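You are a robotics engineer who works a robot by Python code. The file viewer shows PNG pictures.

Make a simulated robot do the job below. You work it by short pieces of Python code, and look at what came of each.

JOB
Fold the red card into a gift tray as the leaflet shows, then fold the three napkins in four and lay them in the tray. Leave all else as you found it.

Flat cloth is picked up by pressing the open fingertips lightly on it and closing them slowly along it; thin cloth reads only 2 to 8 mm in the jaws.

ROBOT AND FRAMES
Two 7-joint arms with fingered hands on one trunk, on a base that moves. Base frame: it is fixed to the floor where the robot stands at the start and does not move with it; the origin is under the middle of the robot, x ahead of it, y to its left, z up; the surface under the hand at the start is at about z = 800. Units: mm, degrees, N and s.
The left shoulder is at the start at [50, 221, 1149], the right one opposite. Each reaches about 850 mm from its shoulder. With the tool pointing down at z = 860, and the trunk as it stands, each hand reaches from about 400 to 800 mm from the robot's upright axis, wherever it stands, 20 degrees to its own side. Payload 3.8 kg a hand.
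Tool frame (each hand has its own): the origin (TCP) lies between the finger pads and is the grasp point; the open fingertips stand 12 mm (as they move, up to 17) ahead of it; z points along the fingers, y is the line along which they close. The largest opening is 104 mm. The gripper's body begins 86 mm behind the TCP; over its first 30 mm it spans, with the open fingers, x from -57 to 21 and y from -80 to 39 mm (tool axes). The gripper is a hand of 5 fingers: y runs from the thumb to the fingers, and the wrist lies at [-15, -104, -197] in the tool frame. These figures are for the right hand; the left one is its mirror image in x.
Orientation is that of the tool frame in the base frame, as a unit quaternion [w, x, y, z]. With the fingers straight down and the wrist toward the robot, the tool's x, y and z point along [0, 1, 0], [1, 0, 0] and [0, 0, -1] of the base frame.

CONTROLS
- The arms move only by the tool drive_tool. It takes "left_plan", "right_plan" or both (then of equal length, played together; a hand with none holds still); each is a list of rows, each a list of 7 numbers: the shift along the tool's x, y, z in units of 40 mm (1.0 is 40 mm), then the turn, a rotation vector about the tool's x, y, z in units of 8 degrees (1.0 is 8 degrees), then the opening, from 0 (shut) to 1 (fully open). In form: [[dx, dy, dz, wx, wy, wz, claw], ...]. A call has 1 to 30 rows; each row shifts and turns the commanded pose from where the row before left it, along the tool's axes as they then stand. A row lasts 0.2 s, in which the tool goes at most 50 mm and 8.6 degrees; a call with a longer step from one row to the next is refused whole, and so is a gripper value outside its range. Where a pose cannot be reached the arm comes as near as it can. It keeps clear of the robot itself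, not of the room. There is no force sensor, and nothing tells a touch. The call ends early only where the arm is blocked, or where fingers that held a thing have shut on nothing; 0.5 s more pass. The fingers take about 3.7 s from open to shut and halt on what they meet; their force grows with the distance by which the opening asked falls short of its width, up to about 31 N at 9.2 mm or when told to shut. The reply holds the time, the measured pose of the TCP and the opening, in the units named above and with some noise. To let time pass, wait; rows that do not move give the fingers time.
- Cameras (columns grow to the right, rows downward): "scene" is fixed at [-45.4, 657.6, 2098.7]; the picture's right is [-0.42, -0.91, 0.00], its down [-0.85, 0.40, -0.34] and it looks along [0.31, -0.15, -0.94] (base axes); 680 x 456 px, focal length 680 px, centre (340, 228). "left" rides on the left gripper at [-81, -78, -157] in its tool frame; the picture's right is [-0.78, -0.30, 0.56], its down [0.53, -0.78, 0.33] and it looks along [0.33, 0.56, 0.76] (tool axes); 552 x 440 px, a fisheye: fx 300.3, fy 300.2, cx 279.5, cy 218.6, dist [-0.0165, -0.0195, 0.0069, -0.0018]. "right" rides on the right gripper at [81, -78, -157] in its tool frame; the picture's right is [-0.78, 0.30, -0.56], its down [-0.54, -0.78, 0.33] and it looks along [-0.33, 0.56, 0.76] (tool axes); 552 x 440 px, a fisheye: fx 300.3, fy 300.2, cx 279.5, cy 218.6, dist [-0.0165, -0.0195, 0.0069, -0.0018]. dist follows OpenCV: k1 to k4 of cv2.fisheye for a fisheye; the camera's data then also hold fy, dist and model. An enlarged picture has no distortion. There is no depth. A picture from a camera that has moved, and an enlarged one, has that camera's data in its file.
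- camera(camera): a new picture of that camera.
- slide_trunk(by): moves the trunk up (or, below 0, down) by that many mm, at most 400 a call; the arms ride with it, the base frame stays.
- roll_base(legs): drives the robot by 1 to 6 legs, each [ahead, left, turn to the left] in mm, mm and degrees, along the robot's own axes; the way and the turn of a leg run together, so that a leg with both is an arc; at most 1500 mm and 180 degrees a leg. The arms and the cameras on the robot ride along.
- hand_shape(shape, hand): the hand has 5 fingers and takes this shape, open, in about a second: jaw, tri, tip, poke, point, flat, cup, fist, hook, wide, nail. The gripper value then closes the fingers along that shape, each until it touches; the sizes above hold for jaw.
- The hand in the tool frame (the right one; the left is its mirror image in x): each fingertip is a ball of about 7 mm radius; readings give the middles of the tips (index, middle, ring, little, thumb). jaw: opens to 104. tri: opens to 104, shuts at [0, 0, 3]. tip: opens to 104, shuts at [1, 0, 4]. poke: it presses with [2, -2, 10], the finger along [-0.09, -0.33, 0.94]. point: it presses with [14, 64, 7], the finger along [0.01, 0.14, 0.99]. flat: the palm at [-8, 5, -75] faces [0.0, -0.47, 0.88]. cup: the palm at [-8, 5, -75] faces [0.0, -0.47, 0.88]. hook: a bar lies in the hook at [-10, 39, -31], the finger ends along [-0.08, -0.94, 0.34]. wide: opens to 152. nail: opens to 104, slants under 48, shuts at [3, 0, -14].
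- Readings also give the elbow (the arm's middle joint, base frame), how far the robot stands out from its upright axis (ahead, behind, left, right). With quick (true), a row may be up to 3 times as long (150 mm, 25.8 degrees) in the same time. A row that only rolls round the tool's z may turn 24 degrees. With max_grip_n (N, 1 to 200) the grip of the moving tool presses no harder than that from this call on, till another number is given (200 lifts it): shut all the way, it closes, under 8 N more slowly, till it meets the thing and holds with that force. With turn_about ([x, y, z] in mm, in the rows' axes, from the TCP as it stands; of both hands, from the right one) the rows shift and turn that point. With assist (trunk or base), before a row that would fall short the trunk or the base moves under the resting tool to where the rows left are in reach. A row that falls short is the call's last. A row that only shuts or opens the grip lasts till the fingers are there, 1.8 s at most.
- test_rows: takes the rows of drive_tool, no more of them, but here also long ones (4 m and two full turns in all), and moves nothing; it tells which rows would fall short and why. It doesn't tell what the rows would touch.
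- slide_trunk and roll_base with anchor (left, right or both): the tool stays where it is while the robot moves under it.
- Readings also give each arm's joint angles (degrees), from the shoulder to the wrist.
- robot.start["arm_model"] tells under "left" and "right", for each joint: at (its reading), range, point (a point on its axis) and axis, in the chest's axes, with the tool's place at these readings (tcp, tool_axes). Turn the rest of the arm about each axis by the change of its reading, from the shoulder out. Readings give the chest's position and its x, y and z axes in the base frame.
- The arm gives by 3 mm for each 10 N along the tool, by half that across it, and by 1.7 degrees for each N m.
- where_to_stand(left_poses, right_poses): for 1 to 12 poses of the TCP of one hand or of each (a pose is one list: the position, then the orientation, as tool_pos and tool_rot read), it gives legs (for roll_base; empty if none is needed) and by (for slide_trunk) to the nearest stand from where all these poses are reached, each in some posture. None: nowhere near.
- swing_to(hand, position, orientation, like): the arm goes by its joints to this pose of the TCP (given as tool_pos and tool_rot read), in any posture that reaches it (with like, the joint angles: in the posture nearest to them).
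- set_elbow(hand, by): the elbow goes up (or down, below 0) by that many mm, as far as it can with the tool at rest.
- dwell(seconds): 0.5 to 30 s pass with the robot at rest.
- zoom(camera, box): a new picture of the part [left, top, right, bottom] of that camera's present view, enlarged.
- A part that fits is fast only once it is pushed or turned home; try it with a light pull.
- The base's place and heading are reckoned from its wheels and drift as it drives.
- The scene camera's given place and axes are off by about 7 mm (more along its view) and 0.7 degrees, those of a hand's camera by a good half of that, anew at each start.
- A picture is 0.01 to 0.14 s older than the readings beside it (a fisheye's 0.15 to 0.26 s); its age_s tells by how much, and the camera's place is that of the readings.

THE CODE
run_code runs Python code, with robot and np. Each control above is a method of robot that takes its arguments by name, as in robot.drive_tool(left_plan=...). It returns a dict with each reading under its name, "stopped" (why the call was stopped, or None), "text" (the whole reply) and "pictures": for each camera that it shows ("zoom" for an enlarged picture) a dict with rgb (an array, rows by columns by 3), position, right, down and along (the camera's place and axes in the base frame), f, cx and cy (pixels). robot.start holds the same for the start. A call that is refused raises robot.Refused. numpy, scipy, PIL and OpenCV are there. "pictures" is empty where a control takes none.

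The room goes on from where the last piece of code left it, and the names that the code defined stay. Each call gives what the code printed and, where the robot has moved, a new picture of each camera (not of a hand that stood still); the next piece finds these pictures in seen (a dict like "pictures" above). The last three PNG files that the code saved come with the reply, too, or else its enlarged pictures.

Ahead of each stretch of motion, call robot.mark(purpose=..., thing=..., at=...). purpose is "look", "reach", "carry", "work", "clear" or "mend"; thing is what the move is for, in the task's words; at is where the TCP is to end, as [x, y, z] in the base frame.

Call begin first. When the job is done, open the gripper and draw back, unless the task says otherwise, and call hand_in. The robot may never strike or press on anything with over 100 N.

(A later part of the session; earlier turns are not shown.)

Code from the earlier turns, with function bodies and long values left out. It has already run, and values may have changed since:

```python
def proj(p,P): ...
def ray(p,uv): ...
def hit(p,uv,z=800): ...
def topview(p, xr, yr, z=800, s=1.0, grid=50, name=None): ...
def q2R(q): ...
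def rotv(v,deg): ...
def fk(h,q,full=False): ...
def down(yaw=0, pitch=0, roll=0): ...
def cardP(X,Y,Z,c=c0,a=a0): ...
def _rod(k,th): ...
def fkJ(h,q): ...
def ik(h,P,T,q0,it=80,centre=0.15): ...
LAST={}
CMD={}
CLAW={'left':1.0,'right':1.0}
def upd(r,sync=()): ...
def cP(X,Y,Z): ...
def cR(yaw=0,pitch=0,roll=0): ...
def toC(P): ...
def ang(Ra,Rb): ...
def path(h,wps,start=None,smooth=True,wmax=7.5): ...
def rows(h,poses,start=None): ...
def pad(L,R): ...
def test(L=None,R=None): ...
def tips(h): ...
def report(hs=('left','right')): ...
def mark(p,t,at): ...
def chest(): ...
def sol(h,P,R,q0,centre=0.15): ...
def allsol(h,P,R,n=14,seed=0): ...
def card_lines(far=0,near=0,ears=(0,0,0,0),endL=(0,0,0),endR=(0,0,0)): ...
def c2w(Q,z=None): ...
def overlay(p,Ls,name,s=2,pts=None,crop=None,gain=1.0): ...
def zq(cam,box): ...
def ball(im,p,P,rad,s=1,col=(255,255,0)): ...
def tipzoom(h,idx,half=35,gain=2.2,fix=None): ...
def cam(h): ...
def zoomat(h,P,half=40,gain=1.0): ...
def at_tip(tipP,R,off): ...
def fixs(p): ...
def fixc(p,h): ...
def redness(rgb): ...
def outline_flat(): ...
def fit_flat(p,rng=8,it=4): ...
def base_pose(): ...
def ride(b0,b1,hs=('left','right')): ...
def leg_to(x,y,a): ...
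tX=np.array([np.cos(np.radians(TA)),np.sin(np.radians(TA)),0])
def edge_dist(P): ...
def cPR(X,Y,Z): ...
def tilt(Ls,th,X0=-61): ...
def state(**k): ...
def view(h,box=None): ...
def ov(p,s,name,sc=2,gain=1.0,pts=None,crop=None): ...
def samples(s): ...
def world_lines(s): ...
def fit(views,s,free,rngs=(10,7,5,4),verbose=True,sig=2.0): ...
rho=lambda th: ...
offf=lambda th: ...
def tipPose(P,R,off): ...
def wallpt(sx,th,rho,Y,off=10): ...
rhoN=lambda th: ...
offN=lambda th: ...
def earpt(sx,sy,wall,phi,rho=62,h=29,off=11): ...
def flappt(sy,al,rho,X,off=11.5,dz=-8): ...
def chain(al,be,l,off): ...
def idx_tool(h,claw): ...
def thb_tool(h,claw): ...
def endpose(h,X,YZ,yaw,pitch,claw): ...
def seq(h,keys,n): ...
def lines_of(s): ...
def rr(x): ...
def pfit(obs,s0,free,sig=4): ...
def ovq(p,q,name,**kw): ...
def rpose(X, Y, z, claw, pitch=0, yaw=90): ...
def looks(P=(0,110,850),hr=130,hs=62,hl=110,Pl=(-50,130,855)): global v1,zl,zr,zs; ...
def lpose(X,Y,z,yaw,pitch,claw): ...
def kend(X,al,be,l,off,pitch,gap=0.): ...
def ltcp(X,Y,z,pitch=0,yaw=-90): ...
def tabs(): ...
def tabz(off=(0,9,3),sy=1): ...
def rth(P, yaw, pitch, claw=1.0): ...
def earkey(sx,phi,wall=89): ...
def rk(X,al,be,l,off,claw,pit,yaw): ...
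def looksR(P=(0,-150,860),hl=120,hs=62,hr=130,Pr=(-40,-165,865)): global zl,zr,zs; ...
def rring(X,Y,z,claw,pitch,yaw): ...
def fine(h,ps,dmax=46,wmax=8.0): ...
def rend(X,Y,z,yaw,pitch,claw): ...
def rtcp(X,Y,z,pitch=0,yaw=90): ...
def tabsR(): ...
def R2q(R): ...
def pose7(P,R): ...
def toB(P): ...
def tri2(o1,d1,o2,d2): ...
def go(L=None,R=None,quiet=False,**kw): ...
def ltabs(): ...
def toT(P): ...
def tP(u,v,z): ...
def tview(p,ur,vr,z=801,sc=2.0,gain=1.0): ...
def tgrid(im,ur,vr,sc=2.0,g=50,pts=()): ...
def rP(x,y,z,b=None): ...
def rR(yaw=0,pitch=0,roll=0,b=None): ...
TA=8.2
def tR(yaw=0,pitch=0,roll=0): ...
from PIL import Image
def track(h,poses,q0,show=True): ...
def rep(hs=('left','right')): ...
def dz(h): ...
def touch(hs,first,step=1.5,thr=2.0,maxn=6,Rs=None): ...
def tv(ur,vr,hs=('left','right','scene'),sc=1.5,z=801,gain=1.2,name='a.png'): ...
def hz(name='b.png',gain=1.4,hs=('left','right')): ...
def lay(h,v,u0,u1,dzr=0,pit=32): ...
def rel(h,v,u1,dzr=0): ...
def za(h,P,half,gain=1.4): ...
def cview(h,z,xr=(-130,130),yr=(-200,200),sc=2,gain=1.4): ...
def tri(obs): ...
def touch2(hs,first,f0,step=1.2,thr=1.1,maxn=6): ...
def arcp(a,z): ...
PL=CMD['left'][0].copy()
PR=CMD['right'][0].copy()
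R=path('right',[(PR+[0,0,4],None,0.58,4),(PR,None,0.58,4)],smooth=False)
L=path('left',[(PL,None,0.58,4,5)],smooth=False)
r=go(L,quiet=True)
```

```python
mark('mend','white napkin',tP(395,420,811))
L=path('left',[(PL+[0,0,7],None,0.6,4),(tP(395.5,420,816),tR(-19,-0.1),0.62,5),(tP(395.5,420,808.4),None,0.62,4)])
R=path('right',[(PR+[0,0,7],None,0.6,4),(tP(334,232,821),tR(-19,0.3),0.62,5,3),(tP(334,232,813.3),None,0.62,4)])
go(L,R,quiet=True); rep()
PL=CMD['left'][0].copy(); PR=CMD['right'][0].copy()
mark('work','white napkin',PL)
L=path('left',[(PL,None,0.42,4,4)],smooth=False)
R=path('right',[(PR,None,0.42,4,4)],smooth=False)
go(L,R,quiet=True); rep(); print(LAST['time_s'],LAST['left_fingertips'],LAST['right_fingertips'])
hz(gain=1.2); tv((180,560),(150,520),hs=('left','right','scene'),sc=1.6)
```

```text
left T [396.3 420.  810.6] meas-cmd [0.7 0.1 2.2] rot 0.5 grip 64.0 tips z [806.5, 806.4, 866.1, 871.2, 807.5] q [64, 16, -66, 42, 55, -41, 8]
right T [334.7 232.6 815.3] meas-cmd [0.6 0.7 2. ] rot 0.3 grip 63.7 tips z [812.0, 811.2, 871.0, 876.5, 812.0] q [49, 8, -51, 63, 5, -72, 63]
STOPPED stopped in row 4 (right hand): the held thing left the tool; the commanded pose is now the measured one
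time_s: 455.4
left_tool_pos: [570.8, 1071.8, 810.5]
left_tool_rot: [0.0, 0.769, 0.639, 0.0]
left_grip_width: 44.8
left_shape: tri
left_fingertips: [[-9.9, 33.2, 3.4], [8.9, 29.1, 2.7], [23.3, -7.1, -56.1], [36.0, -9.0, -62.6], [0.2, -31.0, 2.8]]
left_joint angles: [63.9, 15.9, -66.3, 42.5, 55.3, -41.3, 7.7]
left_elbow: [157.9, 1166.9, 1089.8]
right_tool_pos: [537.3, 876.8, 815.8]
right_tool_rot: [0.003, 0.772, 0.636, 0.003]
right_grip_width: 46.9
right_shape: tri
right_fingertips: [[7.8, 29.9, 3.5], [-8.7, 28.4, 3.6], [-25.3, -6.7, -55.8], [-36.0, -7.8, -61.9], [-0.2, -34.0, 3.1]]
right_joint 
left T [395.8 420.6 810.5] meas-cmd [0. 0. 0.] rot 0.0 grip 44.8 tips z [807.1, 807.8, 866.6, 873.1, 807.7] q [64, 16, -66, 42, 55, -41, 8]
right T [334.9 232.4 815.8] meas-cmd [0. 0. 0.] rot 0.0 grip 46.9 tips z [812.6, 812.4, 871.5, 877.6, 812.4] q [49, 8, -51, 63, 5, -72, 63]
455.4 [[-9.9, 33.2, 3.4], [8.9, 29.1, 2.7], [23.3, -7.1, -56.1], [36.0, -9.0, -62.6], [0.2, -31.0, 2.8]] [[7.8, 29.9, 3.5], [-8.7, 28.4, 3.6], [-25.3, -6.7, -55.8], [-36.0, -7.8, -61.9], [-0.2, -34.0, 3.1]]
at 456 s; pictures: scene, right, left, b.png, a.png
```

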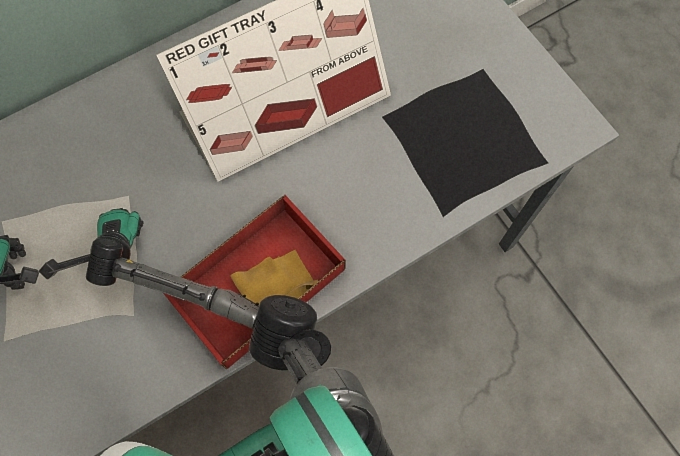

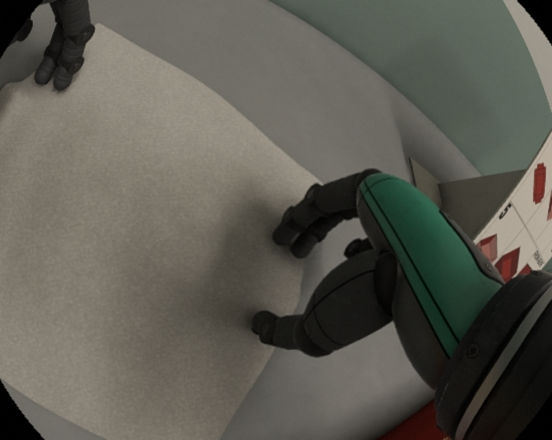

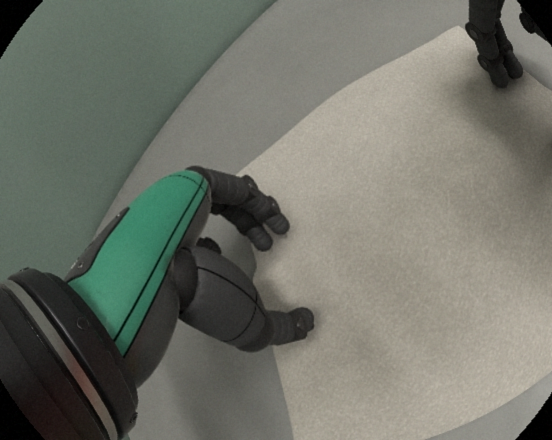

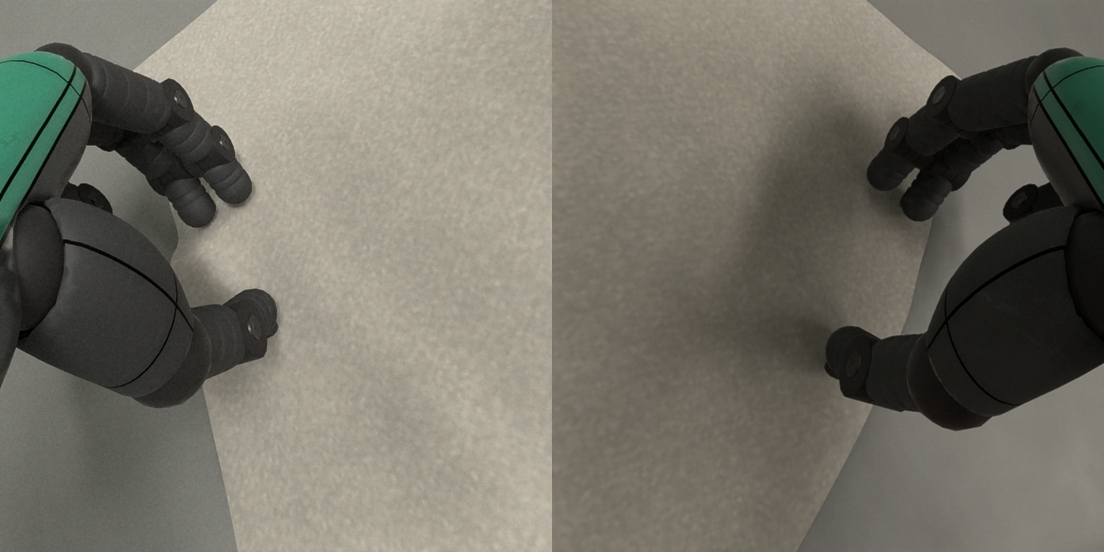

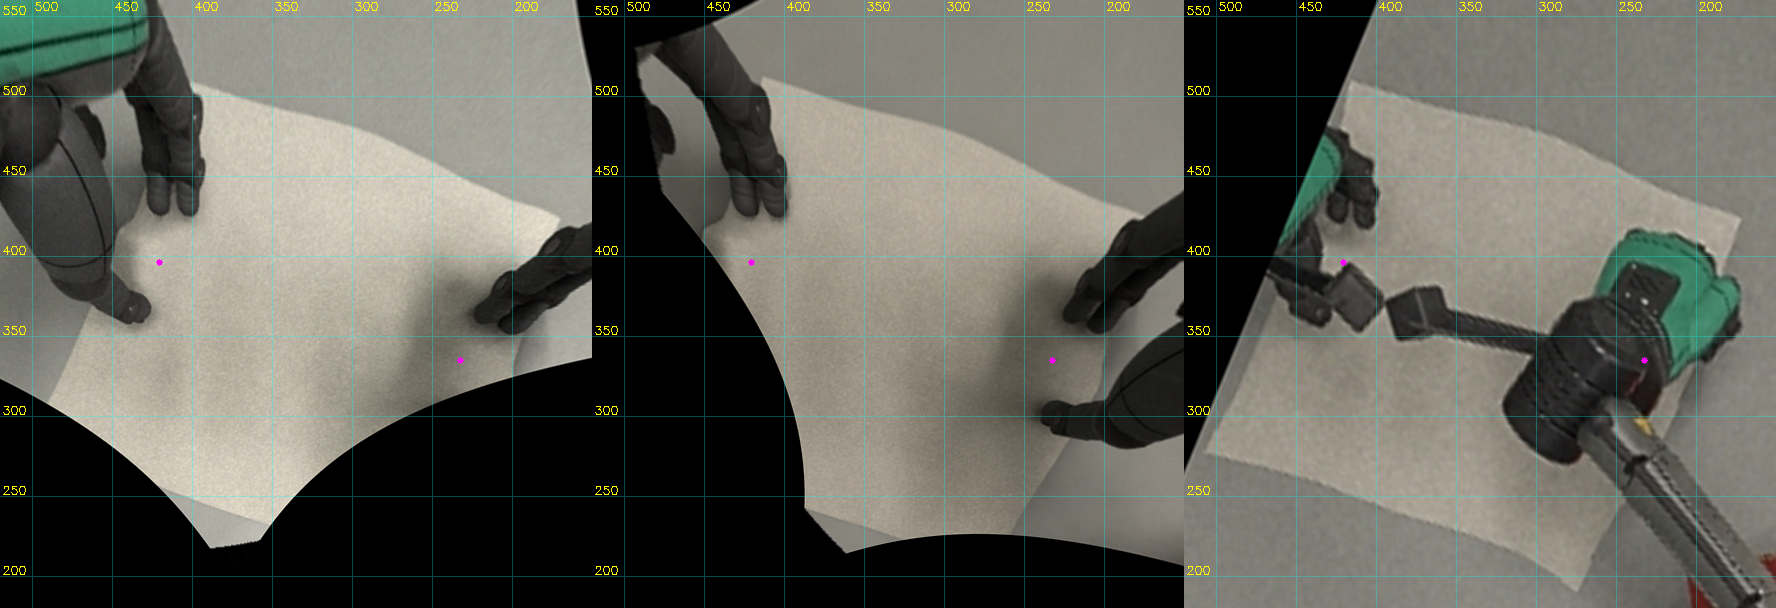

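```python
mark('carry','white napkin',tP(108,500,811))
def hp(h,cu,cv,a,z):
    e1,e2={'left':(14.2,89.6),'right':(25.8,-116.1)}[h]; a_=np.radians(a)
    o=np.array([0,0.]) if h=='left' else np.array([2,8.])
    return tP(cu+e1*np.cos(a_)-e2*np.sin(a_)+o[0],cv+e1*np.sin(a_)+e2*np.cos(a_)+o[1],z)
CLAW['left']=CLAW['right']=0.5
W={}
for h,z,pt in(('left',807.6,0.3),('right',812.3,0.4)):
    W[h]=path(h,[(hp(h,350.5,342,-21,z),tR(-19,pt),0.5,4,2),(hp(h,300,385,-10,z),tR(-8,pt),0.5,20,6),(hp(h,220,408,-1,z),tR(1,pt),0.5,20,6),(hp(h,104,410,0,z),tR(2,pt),0.5,20,9)])
t=test(W['left'],W['right'])
if 'fall short' not in t['text']:
    go(W['left'],W['right'],quiet=True); rep(); tv((-80,300),(200,600),hs=('left','right','scene'),sc=1.5)
```

```text
test 23 rows: every row is in reach
left fingertips at the last pose, as now bent (base frame): [[316.0, 1107.0, 802.0], [315.0, 1125.0, 802.0], [274.0, 1133.0, 862.0], [270.0, 1144.0, 868.0], [257.0, 1105.0, 803.0]]
right fingertips at the last pose, as now bent (base frame): [[354.0, 929.0, 807.0], [357.0, 912.0, 807.0], [324.0, 890.0, 866.0], [325.0, 879.0, 873.0], [296.0, 911.0, 808.0]]
left T [120.1 499.2 811.4] meas-cmd [ 2.  -0.2  3.8] rot 0.2 grip 52.1 tips z [808.3, 807.5, 867.4, 873.9, 809.1] q [33, 64, -66, 124, 15, -63, 74]
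right T [133.3 302.  815.5] meas-cmd [1.5 0.3 3.2] rot 0.2 grip 51.8 tips z [811.2, 811.5, 871.3, 877.4, 812.1] q [29, 22, -61, 109, 0, -83, 62]
at 461 s; pictures: scene, right, left, a.png
```

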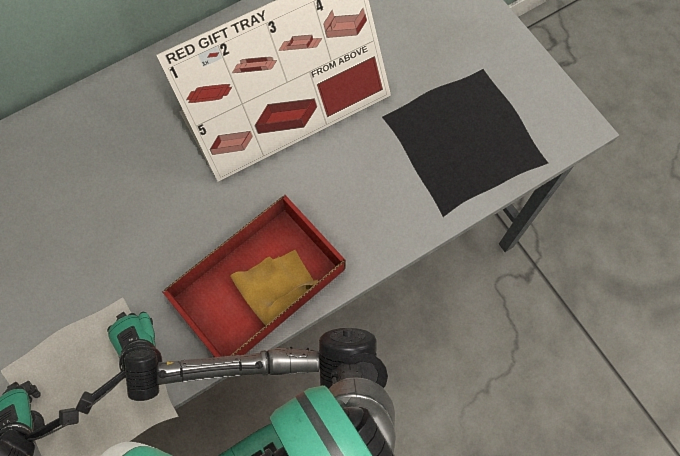

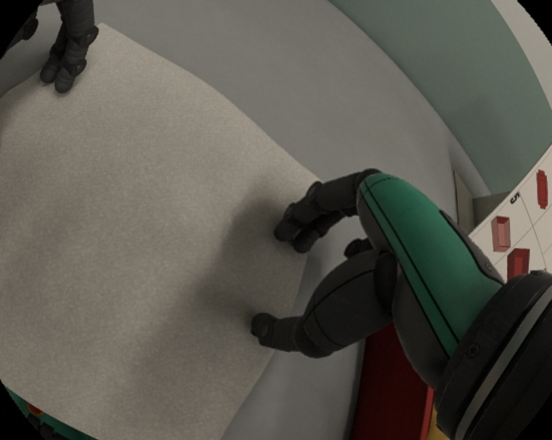

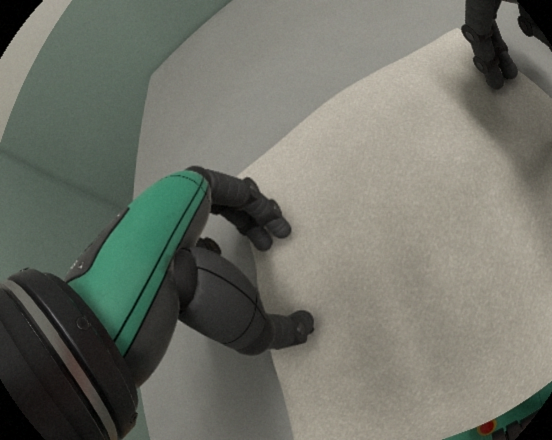

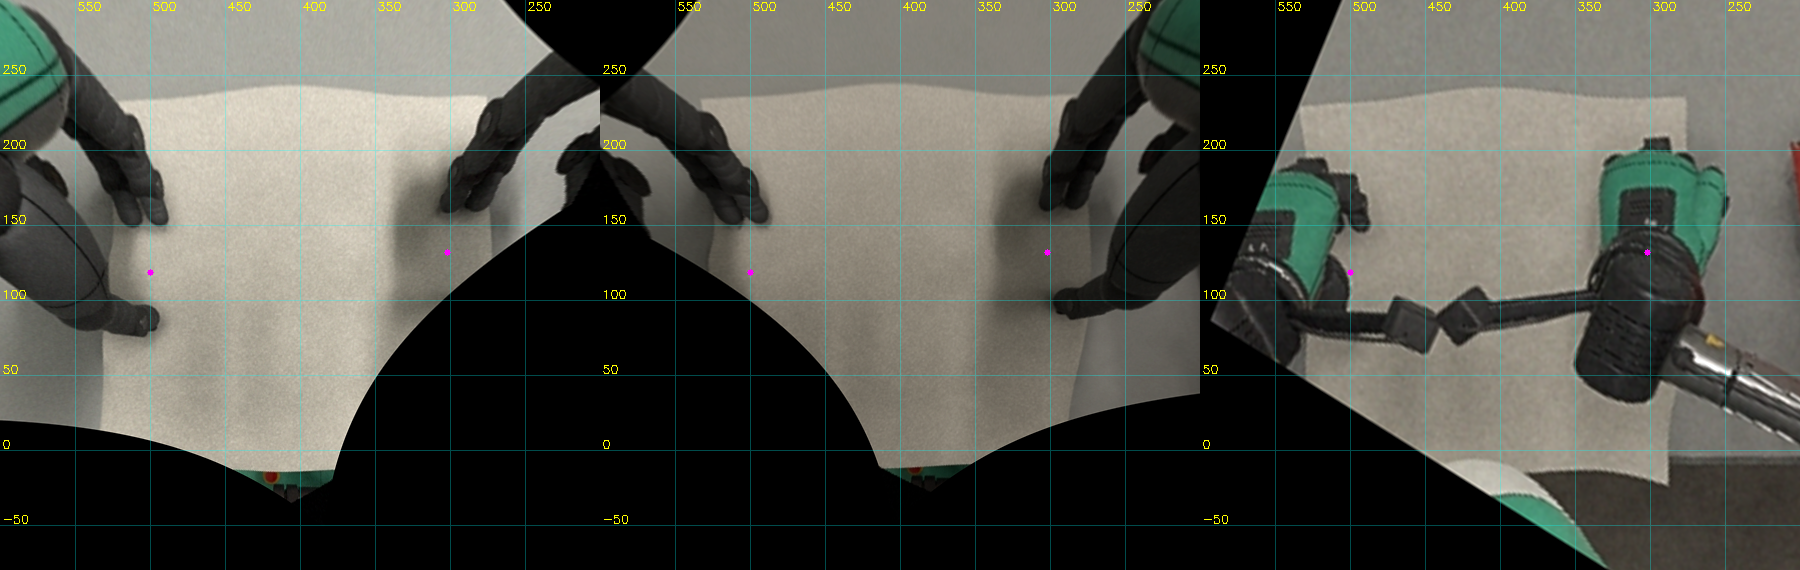

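```python
W={}
for h,z,d in(('left',807.6,22),('right',812.3,24)):
    P=hp(h,104-d,410,0,z)
    W[h]=path(h,[(P,None,0.5,8,3),(P+[0,0,8],None,0.5,8),(P+[0,0,45],tR(0,8),0.5,20)],smooth=False)
go(W['left'],W['right'],quiet=True)
mark('reach','white napkin',tP(-60,512,840))
r=robot.roll_base(legs=[leg_to(*np.r_[tP(-450,400,0)[:2],TA])]); upd(r,('left','right')); print(r['stopped'],base_pose()); rep()
tv((-80,300),(200,600),hs=('left','right','scene'),sc=1.5)
for h,v in(('left',512),('right',305)):
    track(h,[(tP(-70,v,815),tR(0,40)),(tP(-16,v,800),tR(0,40)),(tP(60,v,900),tR(0,20)),(tP(130,v,910),tR(0,0)),(tP(205,v,820),tR(0,-20))],LAST[h+'_joint angles'])
```

```text
None [-269.   934.     8.3]
left T [-69.7 604.3 850.4] meas-cmd [0. 0. 0.] rot 0.0 grip 51.8 tips z [851.5, 850.8, 905.0, 911.2, 843.3] q [29, 71, -65, 135, 4, -63, 81]
right T [-57.5 406.7 855.4] meas-cmd [0. 0. 0.] rot 0.0 grip 50.8 tips z [855.4, 855.7, 909.8, 915.6, 847.7] q [27, 24, -65, 120, -10, -89, 66]
    [1, 44, -61, 119, -64, -63, 97] err 0.0 margin 25 elbow z 996
    [1, 36, -52, 110, -63, -53, 94] err 0.0 margin 34 elbow z 975
    [22, 33, -42, 118, -7, -68, 54] err 0.0 margin 26 elbow z 988
    [49, 28, -49, 93, 24, -77, 45] err 0.0 margin 38 elbow z 1047
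    [71, 1, -59, 22, 48, -63, 20] err 10.9 margin 20 elbow z 1122
    [0, 41, -60, 118, -65, -63, 95] err 0.0 margin 26 elbow z 987
    [1, 34, -52, 109, -63, -53, 93] err 0.0 margin 35 elbow z 968
    [21, 30, -42, 117, -9, -69, 52] err 0.0 margin 27 elbow z 978
    [48, 25, -48, 92, 23, -78, 44] err 0.0 margin 37 elbow z 1041
    [70, 0, -59, 23, 46, -63, 22] err 13.6 margin 21 elbow z 1120
at 465 s; pictures: scene, right, left, a.png
```

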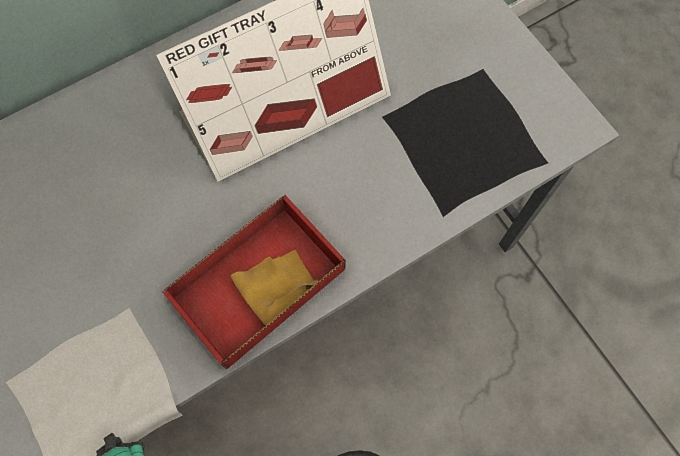

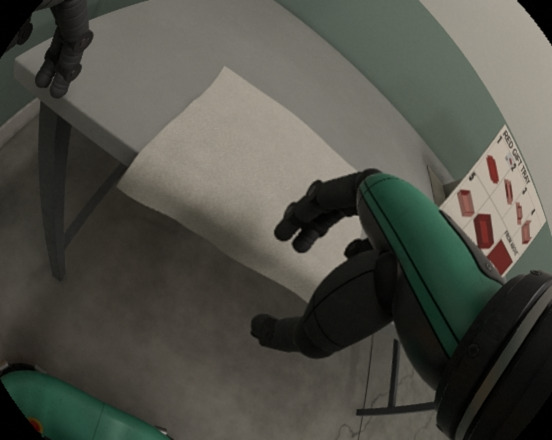

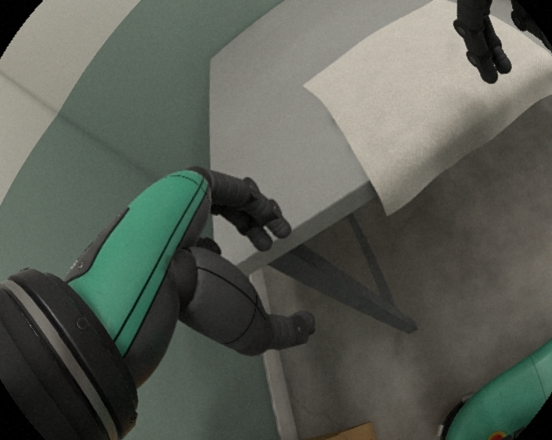

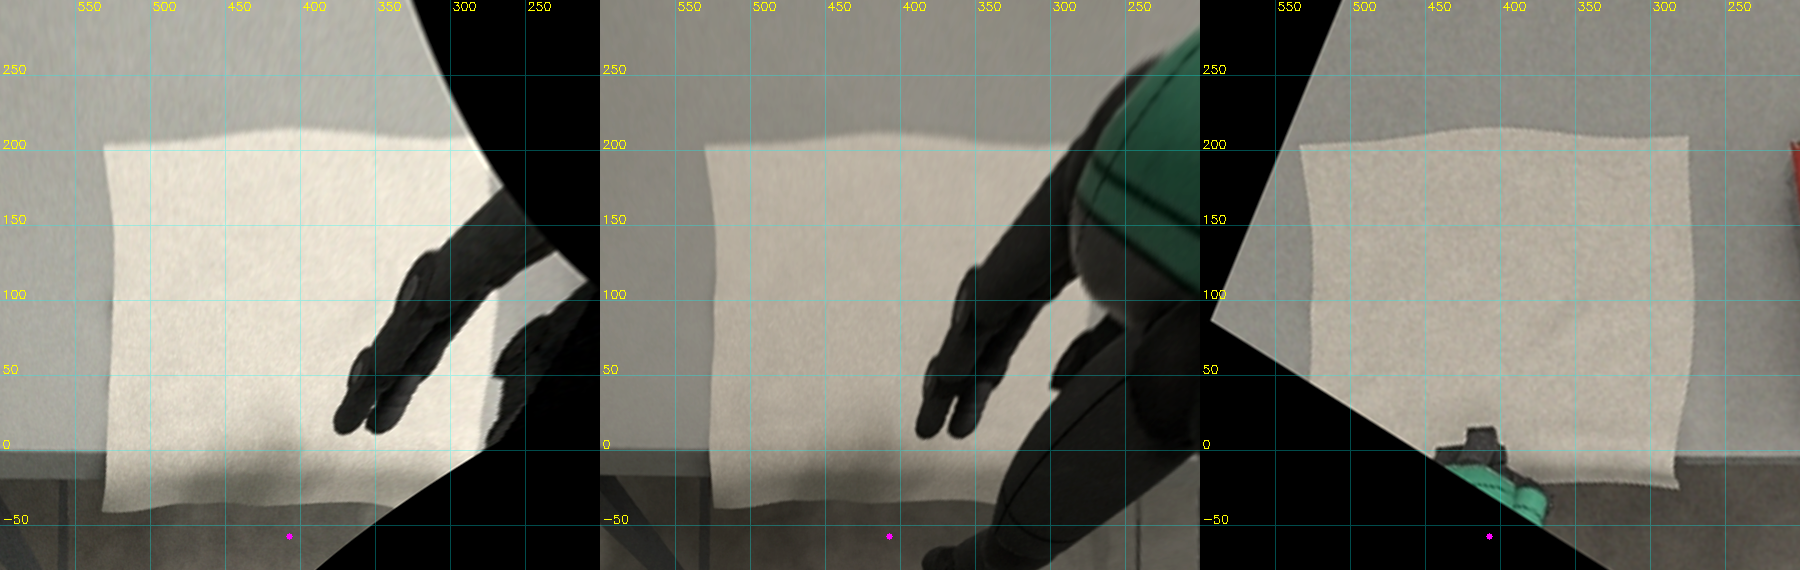

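```python
ps={h:view(h) for h in('left','right','scene')}
zl=view('left',[340,150,440,250]); zr=view('right',[80,130,180,230])
Image.fromarray(np.hstack([np.clip(zl['rgb']*1.3,0,255).astype(np.uint8),np.clip(zr['rgb']*1.8,0,255).astype(np.uint8)])).save('a.png')
X,e=tri([(ps['left'],(388,215)),(ps['right'],(117,188))]); print('near-left corner',toT(X),e)
X,e=tri([(ps['left'],(303,86)),(ps['right'],(225,67))]); print('far-left corner',toT(X),e)
Image.fromarray(view('scene',[120,370,206,456])['rgb']).save('b.png')
```

```text
near-left corner [ -8.1 533.3 751.2] [0.1, 0.1]
far-left corner [223.6 531.9 789.1] [0.3, 0.3]
at 465 s; pictures: a.png, b.png
```

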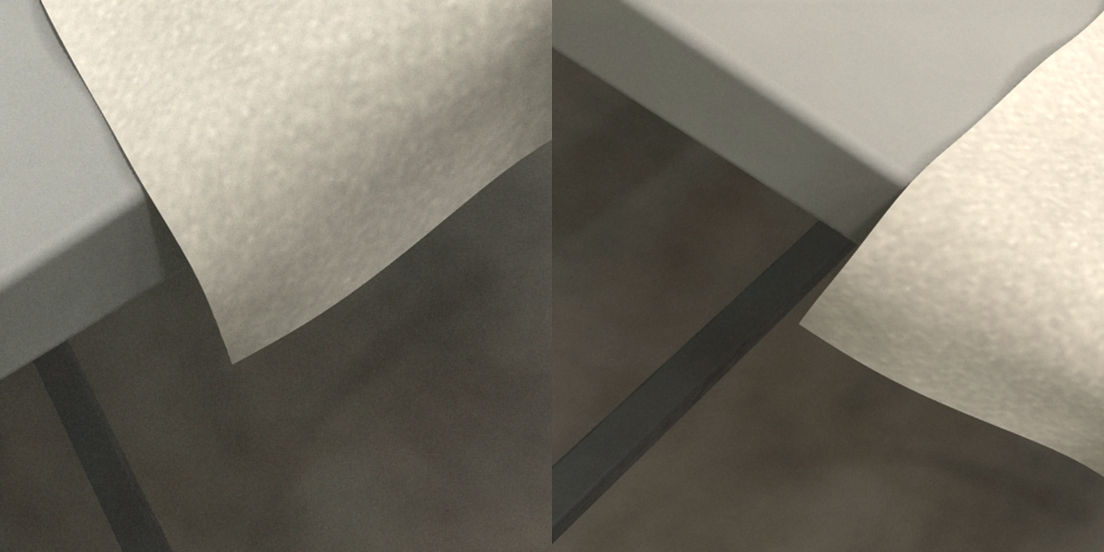

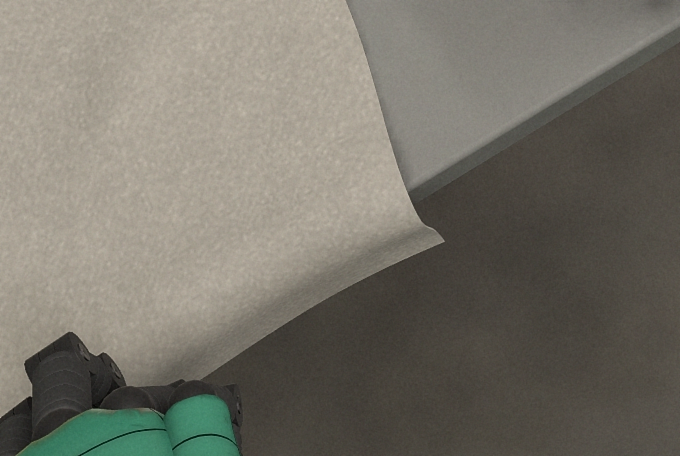

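```python
mark('mend','white napkin',tP(93,412,815))
R=path('right',[(tP(40,412,850),tR(0,2),0.5,30),(tP(70,412,824),tR(0,0.4),0.5,14),(tP(70,412,812.3),None,0.5,5),(tP(93,412,812.3),tR(-1.3,0.4),0.5,6),(tP(93,412,822),None,0.5,10)],smooth=False)
R+=path('right',[(tP(40,370,850),tR(0,15),0.45,25),(tP(-55,311,815),tR(0,55),0.4,22)],start=R[-1])
L=path('left',[(tP(-75,604,850),tR(0,10),0.5,5,len(R)-12),(tP(-57,518,811),tR(0,55),0.4,12,12)])
t=test(L,R)
if 'fall short' not in t['text']:
    go(L,R,quiet=True); rep(); tv((-80,300),(200,600),hs=('left','right','scene'),sc=1.5)
    bx={'left':[200,130,420,350],'right':[130,130,350,350]}
    Image.fromarray(np.hstack([np.clip(view(h,bx[h])['rgb']*1.3,0,255).astype(np.uint8) for h in bx])).save('b.png')
```

```text
test 24 rows: every row is in reach
left fingertips at the last pose, as now bent (base frame): [[130.0, 1098.0, 837.0], [128.0, 1116.0, 836.0], [54.0, 1121.0, 838.0], [47.0, 1132.0, 840.0], [90.0, 1102.0, 782.0]]
right fingertips at the last pose, as now bent (base frame): [[160.0, 911.0, 841.0], [162.0, 894.0, 841.0], [94.0, 868.0, 841.0], [89.0, 856.0, 845.0], [122.0, 897.0, 786.0]]
left T [-59.3 518.9 812.3] meas-cmd [-2.4  0.5  1.3] rot 0.3 grip 42.0 tips z [833.0, 833.1, 838.5, 840.6, 786.6] q [13, 43, -77, 106, -80, -74, 116]
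right T [-57.2 312.6 816.2] meas-cmd [-2.4  1.2  1.2] rot 0.2 grip 42.3 tips z [836.8, 836.9, 842.7, 845.1, 791.3] q [10, 39, -73, 106, -82, -72, 112]
at 470 s; pictures: scene, right, left, a.png, b.png
```

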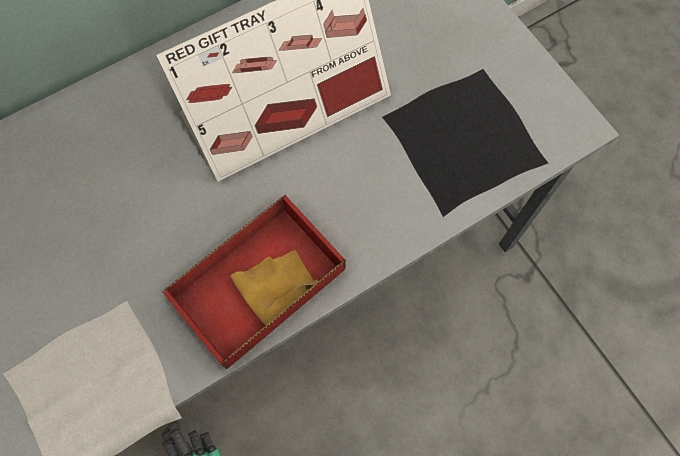

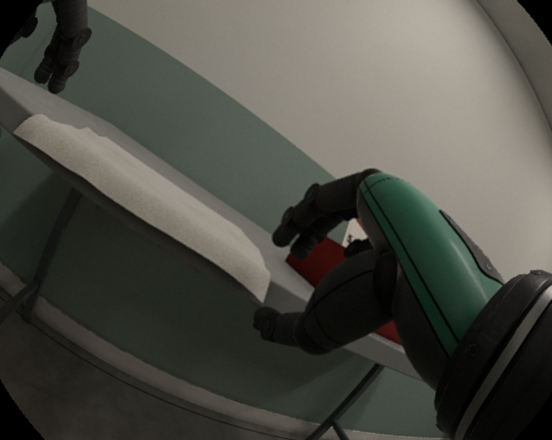

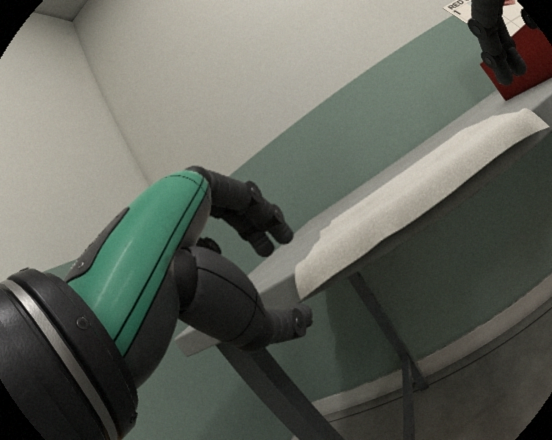

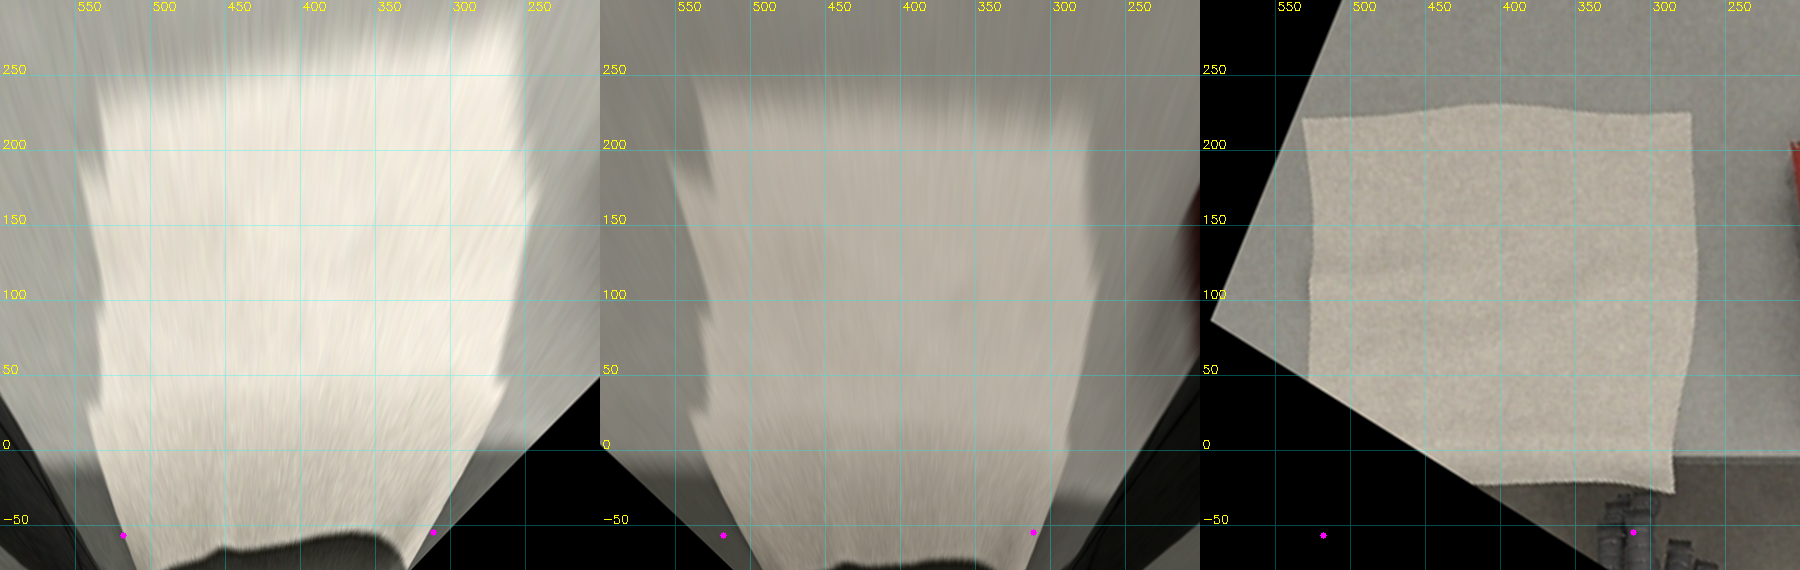

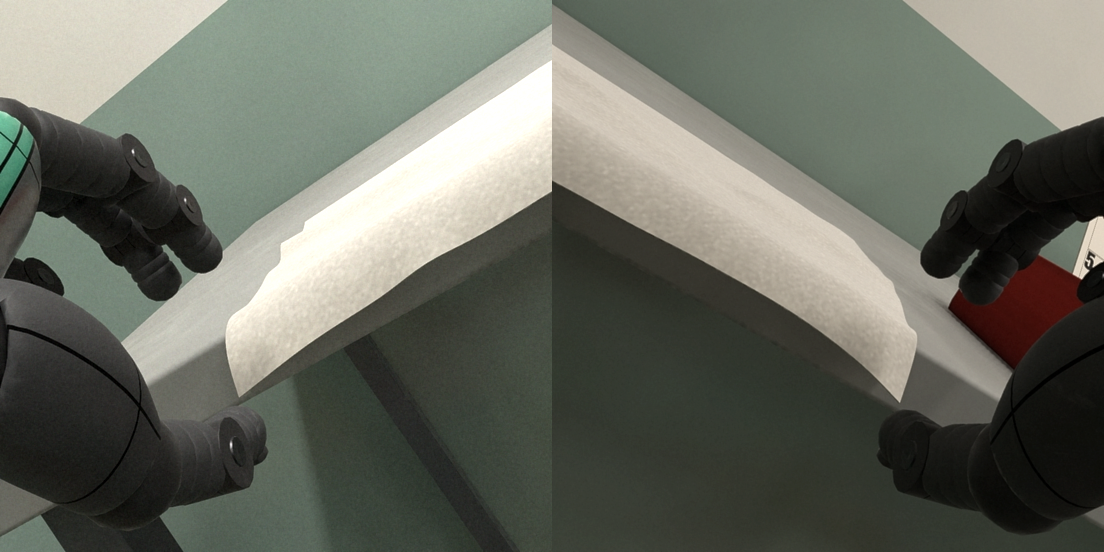

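```python
ps={h:view(h) for h in('left','right','scene')}
X,e=tri([(ps['scene'],(181,418)),(ps['right'],(262.5,303))]); print('near-right corner',toT(X),e)
def hitu(p,uv,u):
    d=np.array(ray(p,uv),float).reshape(-1)[-3:]; o=p['position']; k=(u-toT(o)[0])/(d[:2]@tX[:2]); return toT(o+k*d)
print('left corner',hitu(ps['left'],(300,300),-24),'right corner',hitu(ps['right'],(262.5,303),-25))
zl=view('left',[200,130,420,350]); zr=view('right',[130,130,350,350])
print('table top/bottom left',hitu(zl,(200,352),-3),hitu(zl,(200,425),-3)); print('right',hitu(zr,(400,358),-3),hitu(zr,(390,425),-3))
print('edge left',hitu(zl,(290,358),-22),'right',hitu(zr,(300,352),-22))
print(toT(tips('left')),toT(tips('right')))
```

```text
near-right corner [-24.2 288.7 780.7] [0.1, 0.1]
left corner [-24.  536.3 782.9] right corner [-25.  289.2 780.9]
table top/bottom left [ -3.  548.6 799.6] [ -3.  566.5 774.6]
right [ -3.  269.8 800.2] [ -3.  256.8 775. ]
edge left [-22.  512.5 785.6] right [-22.  313.1 787.4]
[[ -40.6  509.8  833. ]
 [ -40.   528.2  833.1]
 [-109.4  542.2  838.5]
 [-115.8  554.9  840.6]
 [ -73.8  517.8  786.6]] [[ -38.3  321.1  836.8]
 [ -38.2  303.3  836.9]
 [-106.8  287.1  842.7]
 [-112.3  276.3  845.1]
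 [ -71.1  312.   791.3]]
at 470 s; pictures: 900_zoom.png, 901_zoom.png
```

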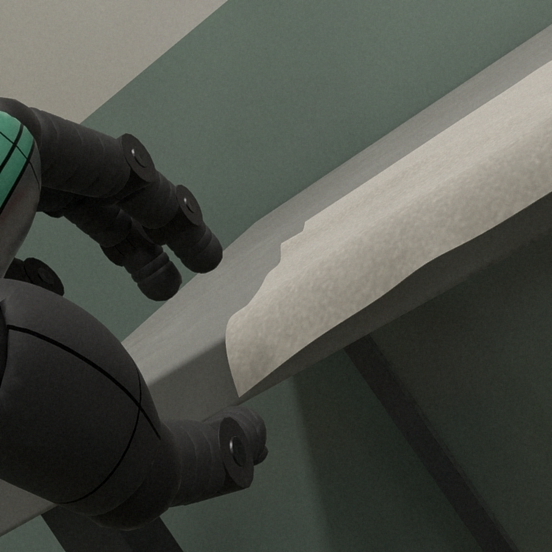

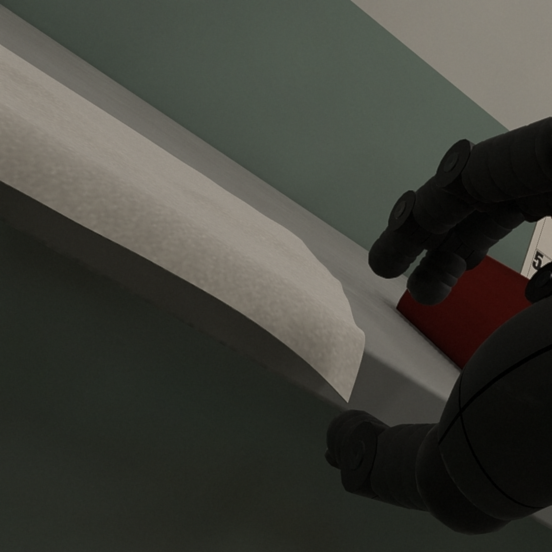

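```python
mark('reach','white napkin',tP(0,516,806))
def hoff(h): return np.array([0,0,0.]) if h=='left' else np.array([2,8,4.5])
def T2(h,u,v,z): o=hoff(h); return tP(u+o[0],v+o[1],z+o[2])
V={'left':515.5,'right':308}
W={h:path(h,[(T2(h,-35,V[h],794),None,0.4,15),(T2(h,0,V[h],793),None,0.4,9),(T2(h,0,V[h],807),None,0.4,7)]) for h in V}
go(W['left'],W['right'],quiet=True); rep(); print(toT(tips('left'))[[0,4]],toT(tips('right'))[[0,4]])
bx={'left':[220,200,360,370],'right':[200,200,340,370]}
Image.fromarray(np.hstack([np.clip(view(h,bx[h])['rgb']*1.5,0,255).astype(np.uint8) for h in bx])).save('b.png')
Image.fromarray(view('scene',[120,370,206,456])['rgb']).save('a.png')
```

```text
left T [ -2.  516.9 807.7] meas-cmd [-2.2  1.1  0.7] rot 0.2 grip 42.0 tips z [828.4, 828.5, 833.9, 836.0, 782.0] q [18, 40, -74, 100, -76, -69, 116]
right T [1.000e-01 3.172e+02 8.128e+02] meas-cmd [-2.   0.9  1.3] rot 0.2 grip 42.3 tips z [833.3, 833.4, 839.6, 842.0, 788.0] q [15, 35, -69, 99, -78, -66, 112]
[[ 16.7 507.8 828.4]
 [-16.6 515.9 782. ]] [[ 19.2 325.7 833.3]
 [-13.9 316.6 788. ]]
at 473 s; pictures: scene, right, left, b.png, a.png
```

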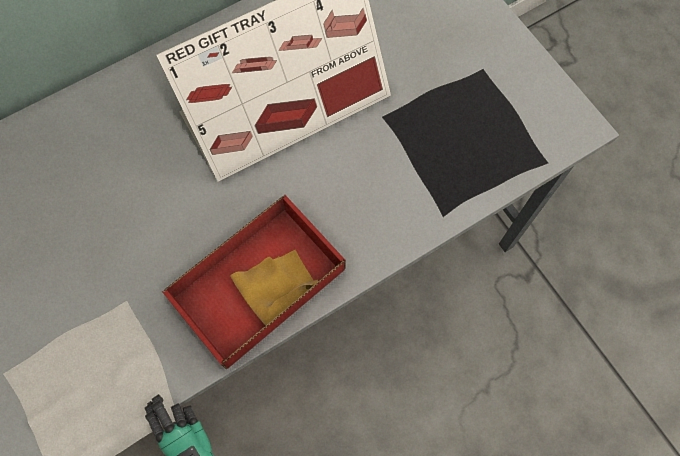

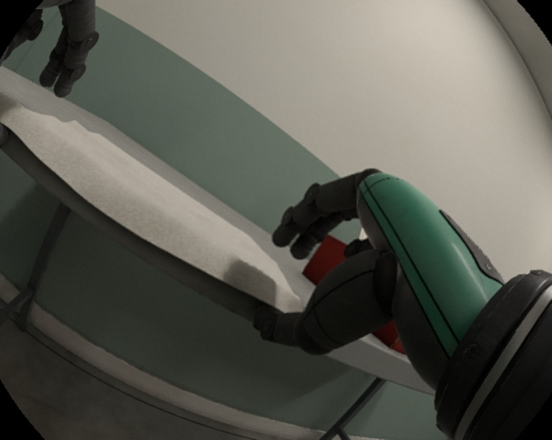

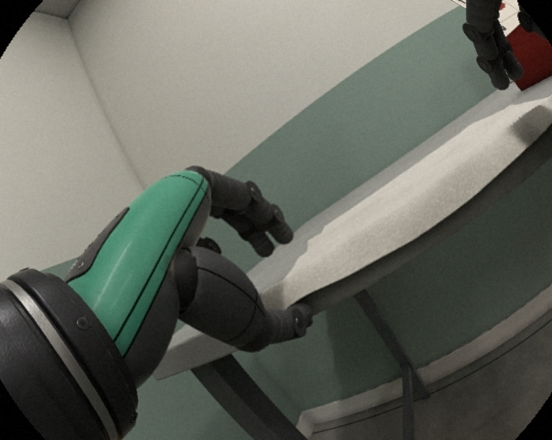

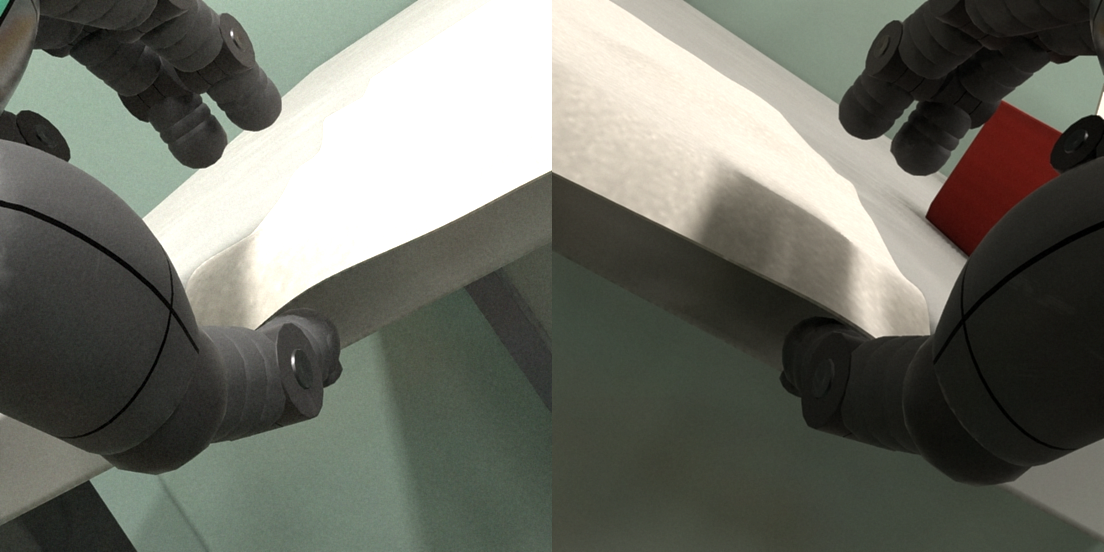

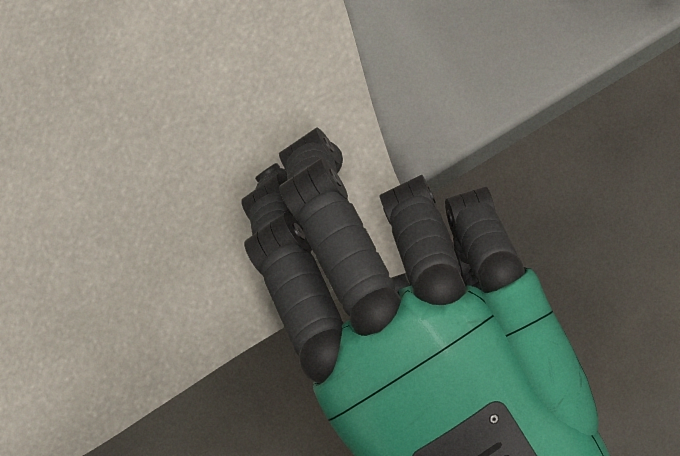

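```python
mark('work','white napkin',tP(-8,516,809))
W={h:path(h,[(T2(h,3,V[h],812),None,0.4,5),(T2(h,-8,V[h],809),None,0.0,5,9),(T2(h,-8,V[h],810),None,0.0,5,2)],smooth=False) for h in V}
go(W['left'],W['right'],quiet=True,max_grip_n=15); rep(); print(LAST['left_fingertips'],LAST['right_fingertips'])
bx={'left':[220,200,360,340],'right':[200,200,340,340]}
Image.fromarray(np.hstack([np.clip(view(h,bx[h])['rgb']*1.3,0,255).astype(np.uint8) for h in bx])).save('b.png')
Image.fromarray(view('scene',[0,280,200,456])['rgb']).save('a.png')
```

```text
left T [-10.2 516.  810.3] meas-cmd [-2.3  0.2  0.3] rot 0.2 grip 0.0 tips z [810.2, 809.6, 835.8, 839.8, 799.8] q [17, 40, -74, 101, -76, -69, 116]
right T [ -7.7 317.1 815.8] meas-cmd [-1.9  0.9  1.3] rot 0.2 grip 0.0 tips z [814.4, 816.3, 843.3, 845.1, 804.2] q [15, 36, -71, 100, -78, -67, 112]
[[-9.9, 2.9, 4.4], [7.6, 3.5, 6.1], [24.8, -7.1, -54.7], [36.6, -7.7, -62.6], [-0.5, -8.8, 5.7]] [[9.0, 1.4, 4.4], [-9.4, 5.2, 6.6], [-25.3, -6.7, -57.7], [-36.5, -8.0, -62.7], [0.6, -11.2, 4.2]]
at 476 s; pictures: scene, right, left, b.png, a.png
```

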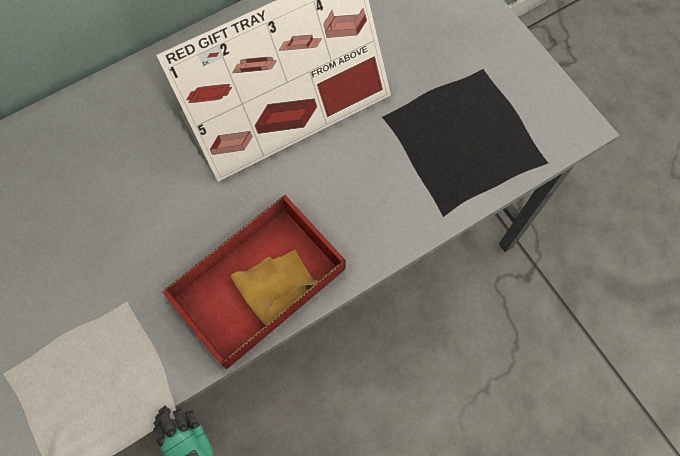

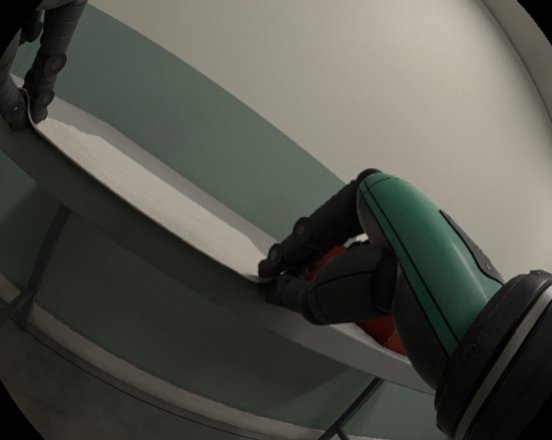

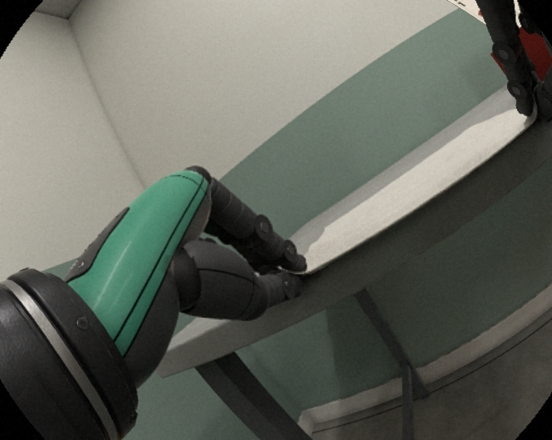

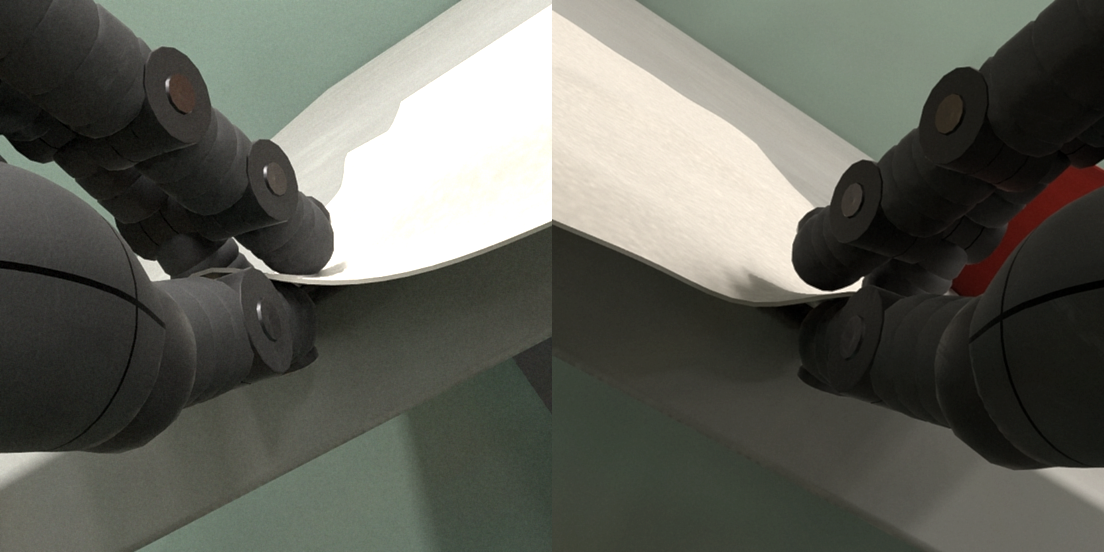

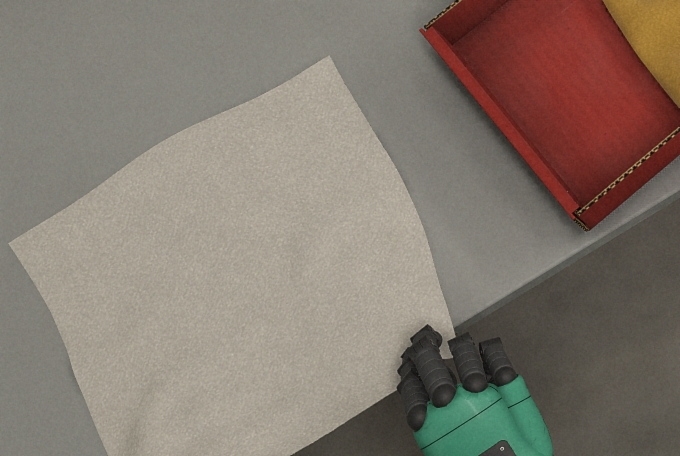

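```python
mark('work','white napkin',tP(100,516,900))
W={h:path(h,[(T2(h,-3,V[h],828),tR(0,50),0,7),(T2(h,15,V[h],862),tR(0,40),0,13),(T2(h,55,V[h],895),tR(0,24),0,15),(T2(h,105,V[h],900),tR(0,8),0,15)]) for h in V}
t=test(W['left'],W['right'])
if 'fall short' not in t['text']:
    go(W['left'],W['right'],quiet=True); rep(); tv((-20,300),(200,600),hs=('left','right','scene'),sc=1.5); hz(gain=1.2)
```

```text
test 14 rows: every row is in reach
left fingertips at the last pose, as now bent (base frame): [[271.0, 1116.0, 897.0], [268.0, 1133.0, 897.0], [249.0, 1148.0, 958.0], [246.0, 1158.0, 964.0], [261.0, 1124.0, 896.0]]
right fingertips at the last pose, as now bent (base frame): [[298.0, 938.0, 902.0], [303.0, 920.0, 901.0], [286.0, 901.0, 964.0], [286.0, 890.0, 970.0], [291.0, 927.0, 901.0]]
left T [103.4 516.7 900.8] meas-cmd [-1.8  1.   0.8] rot 0.2 grip 0.0 tips z [897.5, 896.2, 965.8, 970.3, 896.4] q [47, 37, -58, 104, 18, -71, 57]
right T [105.8 318.5 905.8] meas-cmd [-1.5  2.3  1.3] rot 0.4 grip 0.0 tips z [901.9, 900.8, 970.5, 974.3, 901.4] q [43, 29, -51, 102, 13, -75, 52]
at 480 s; pictures: scene, right, left, a.png, b.png
```

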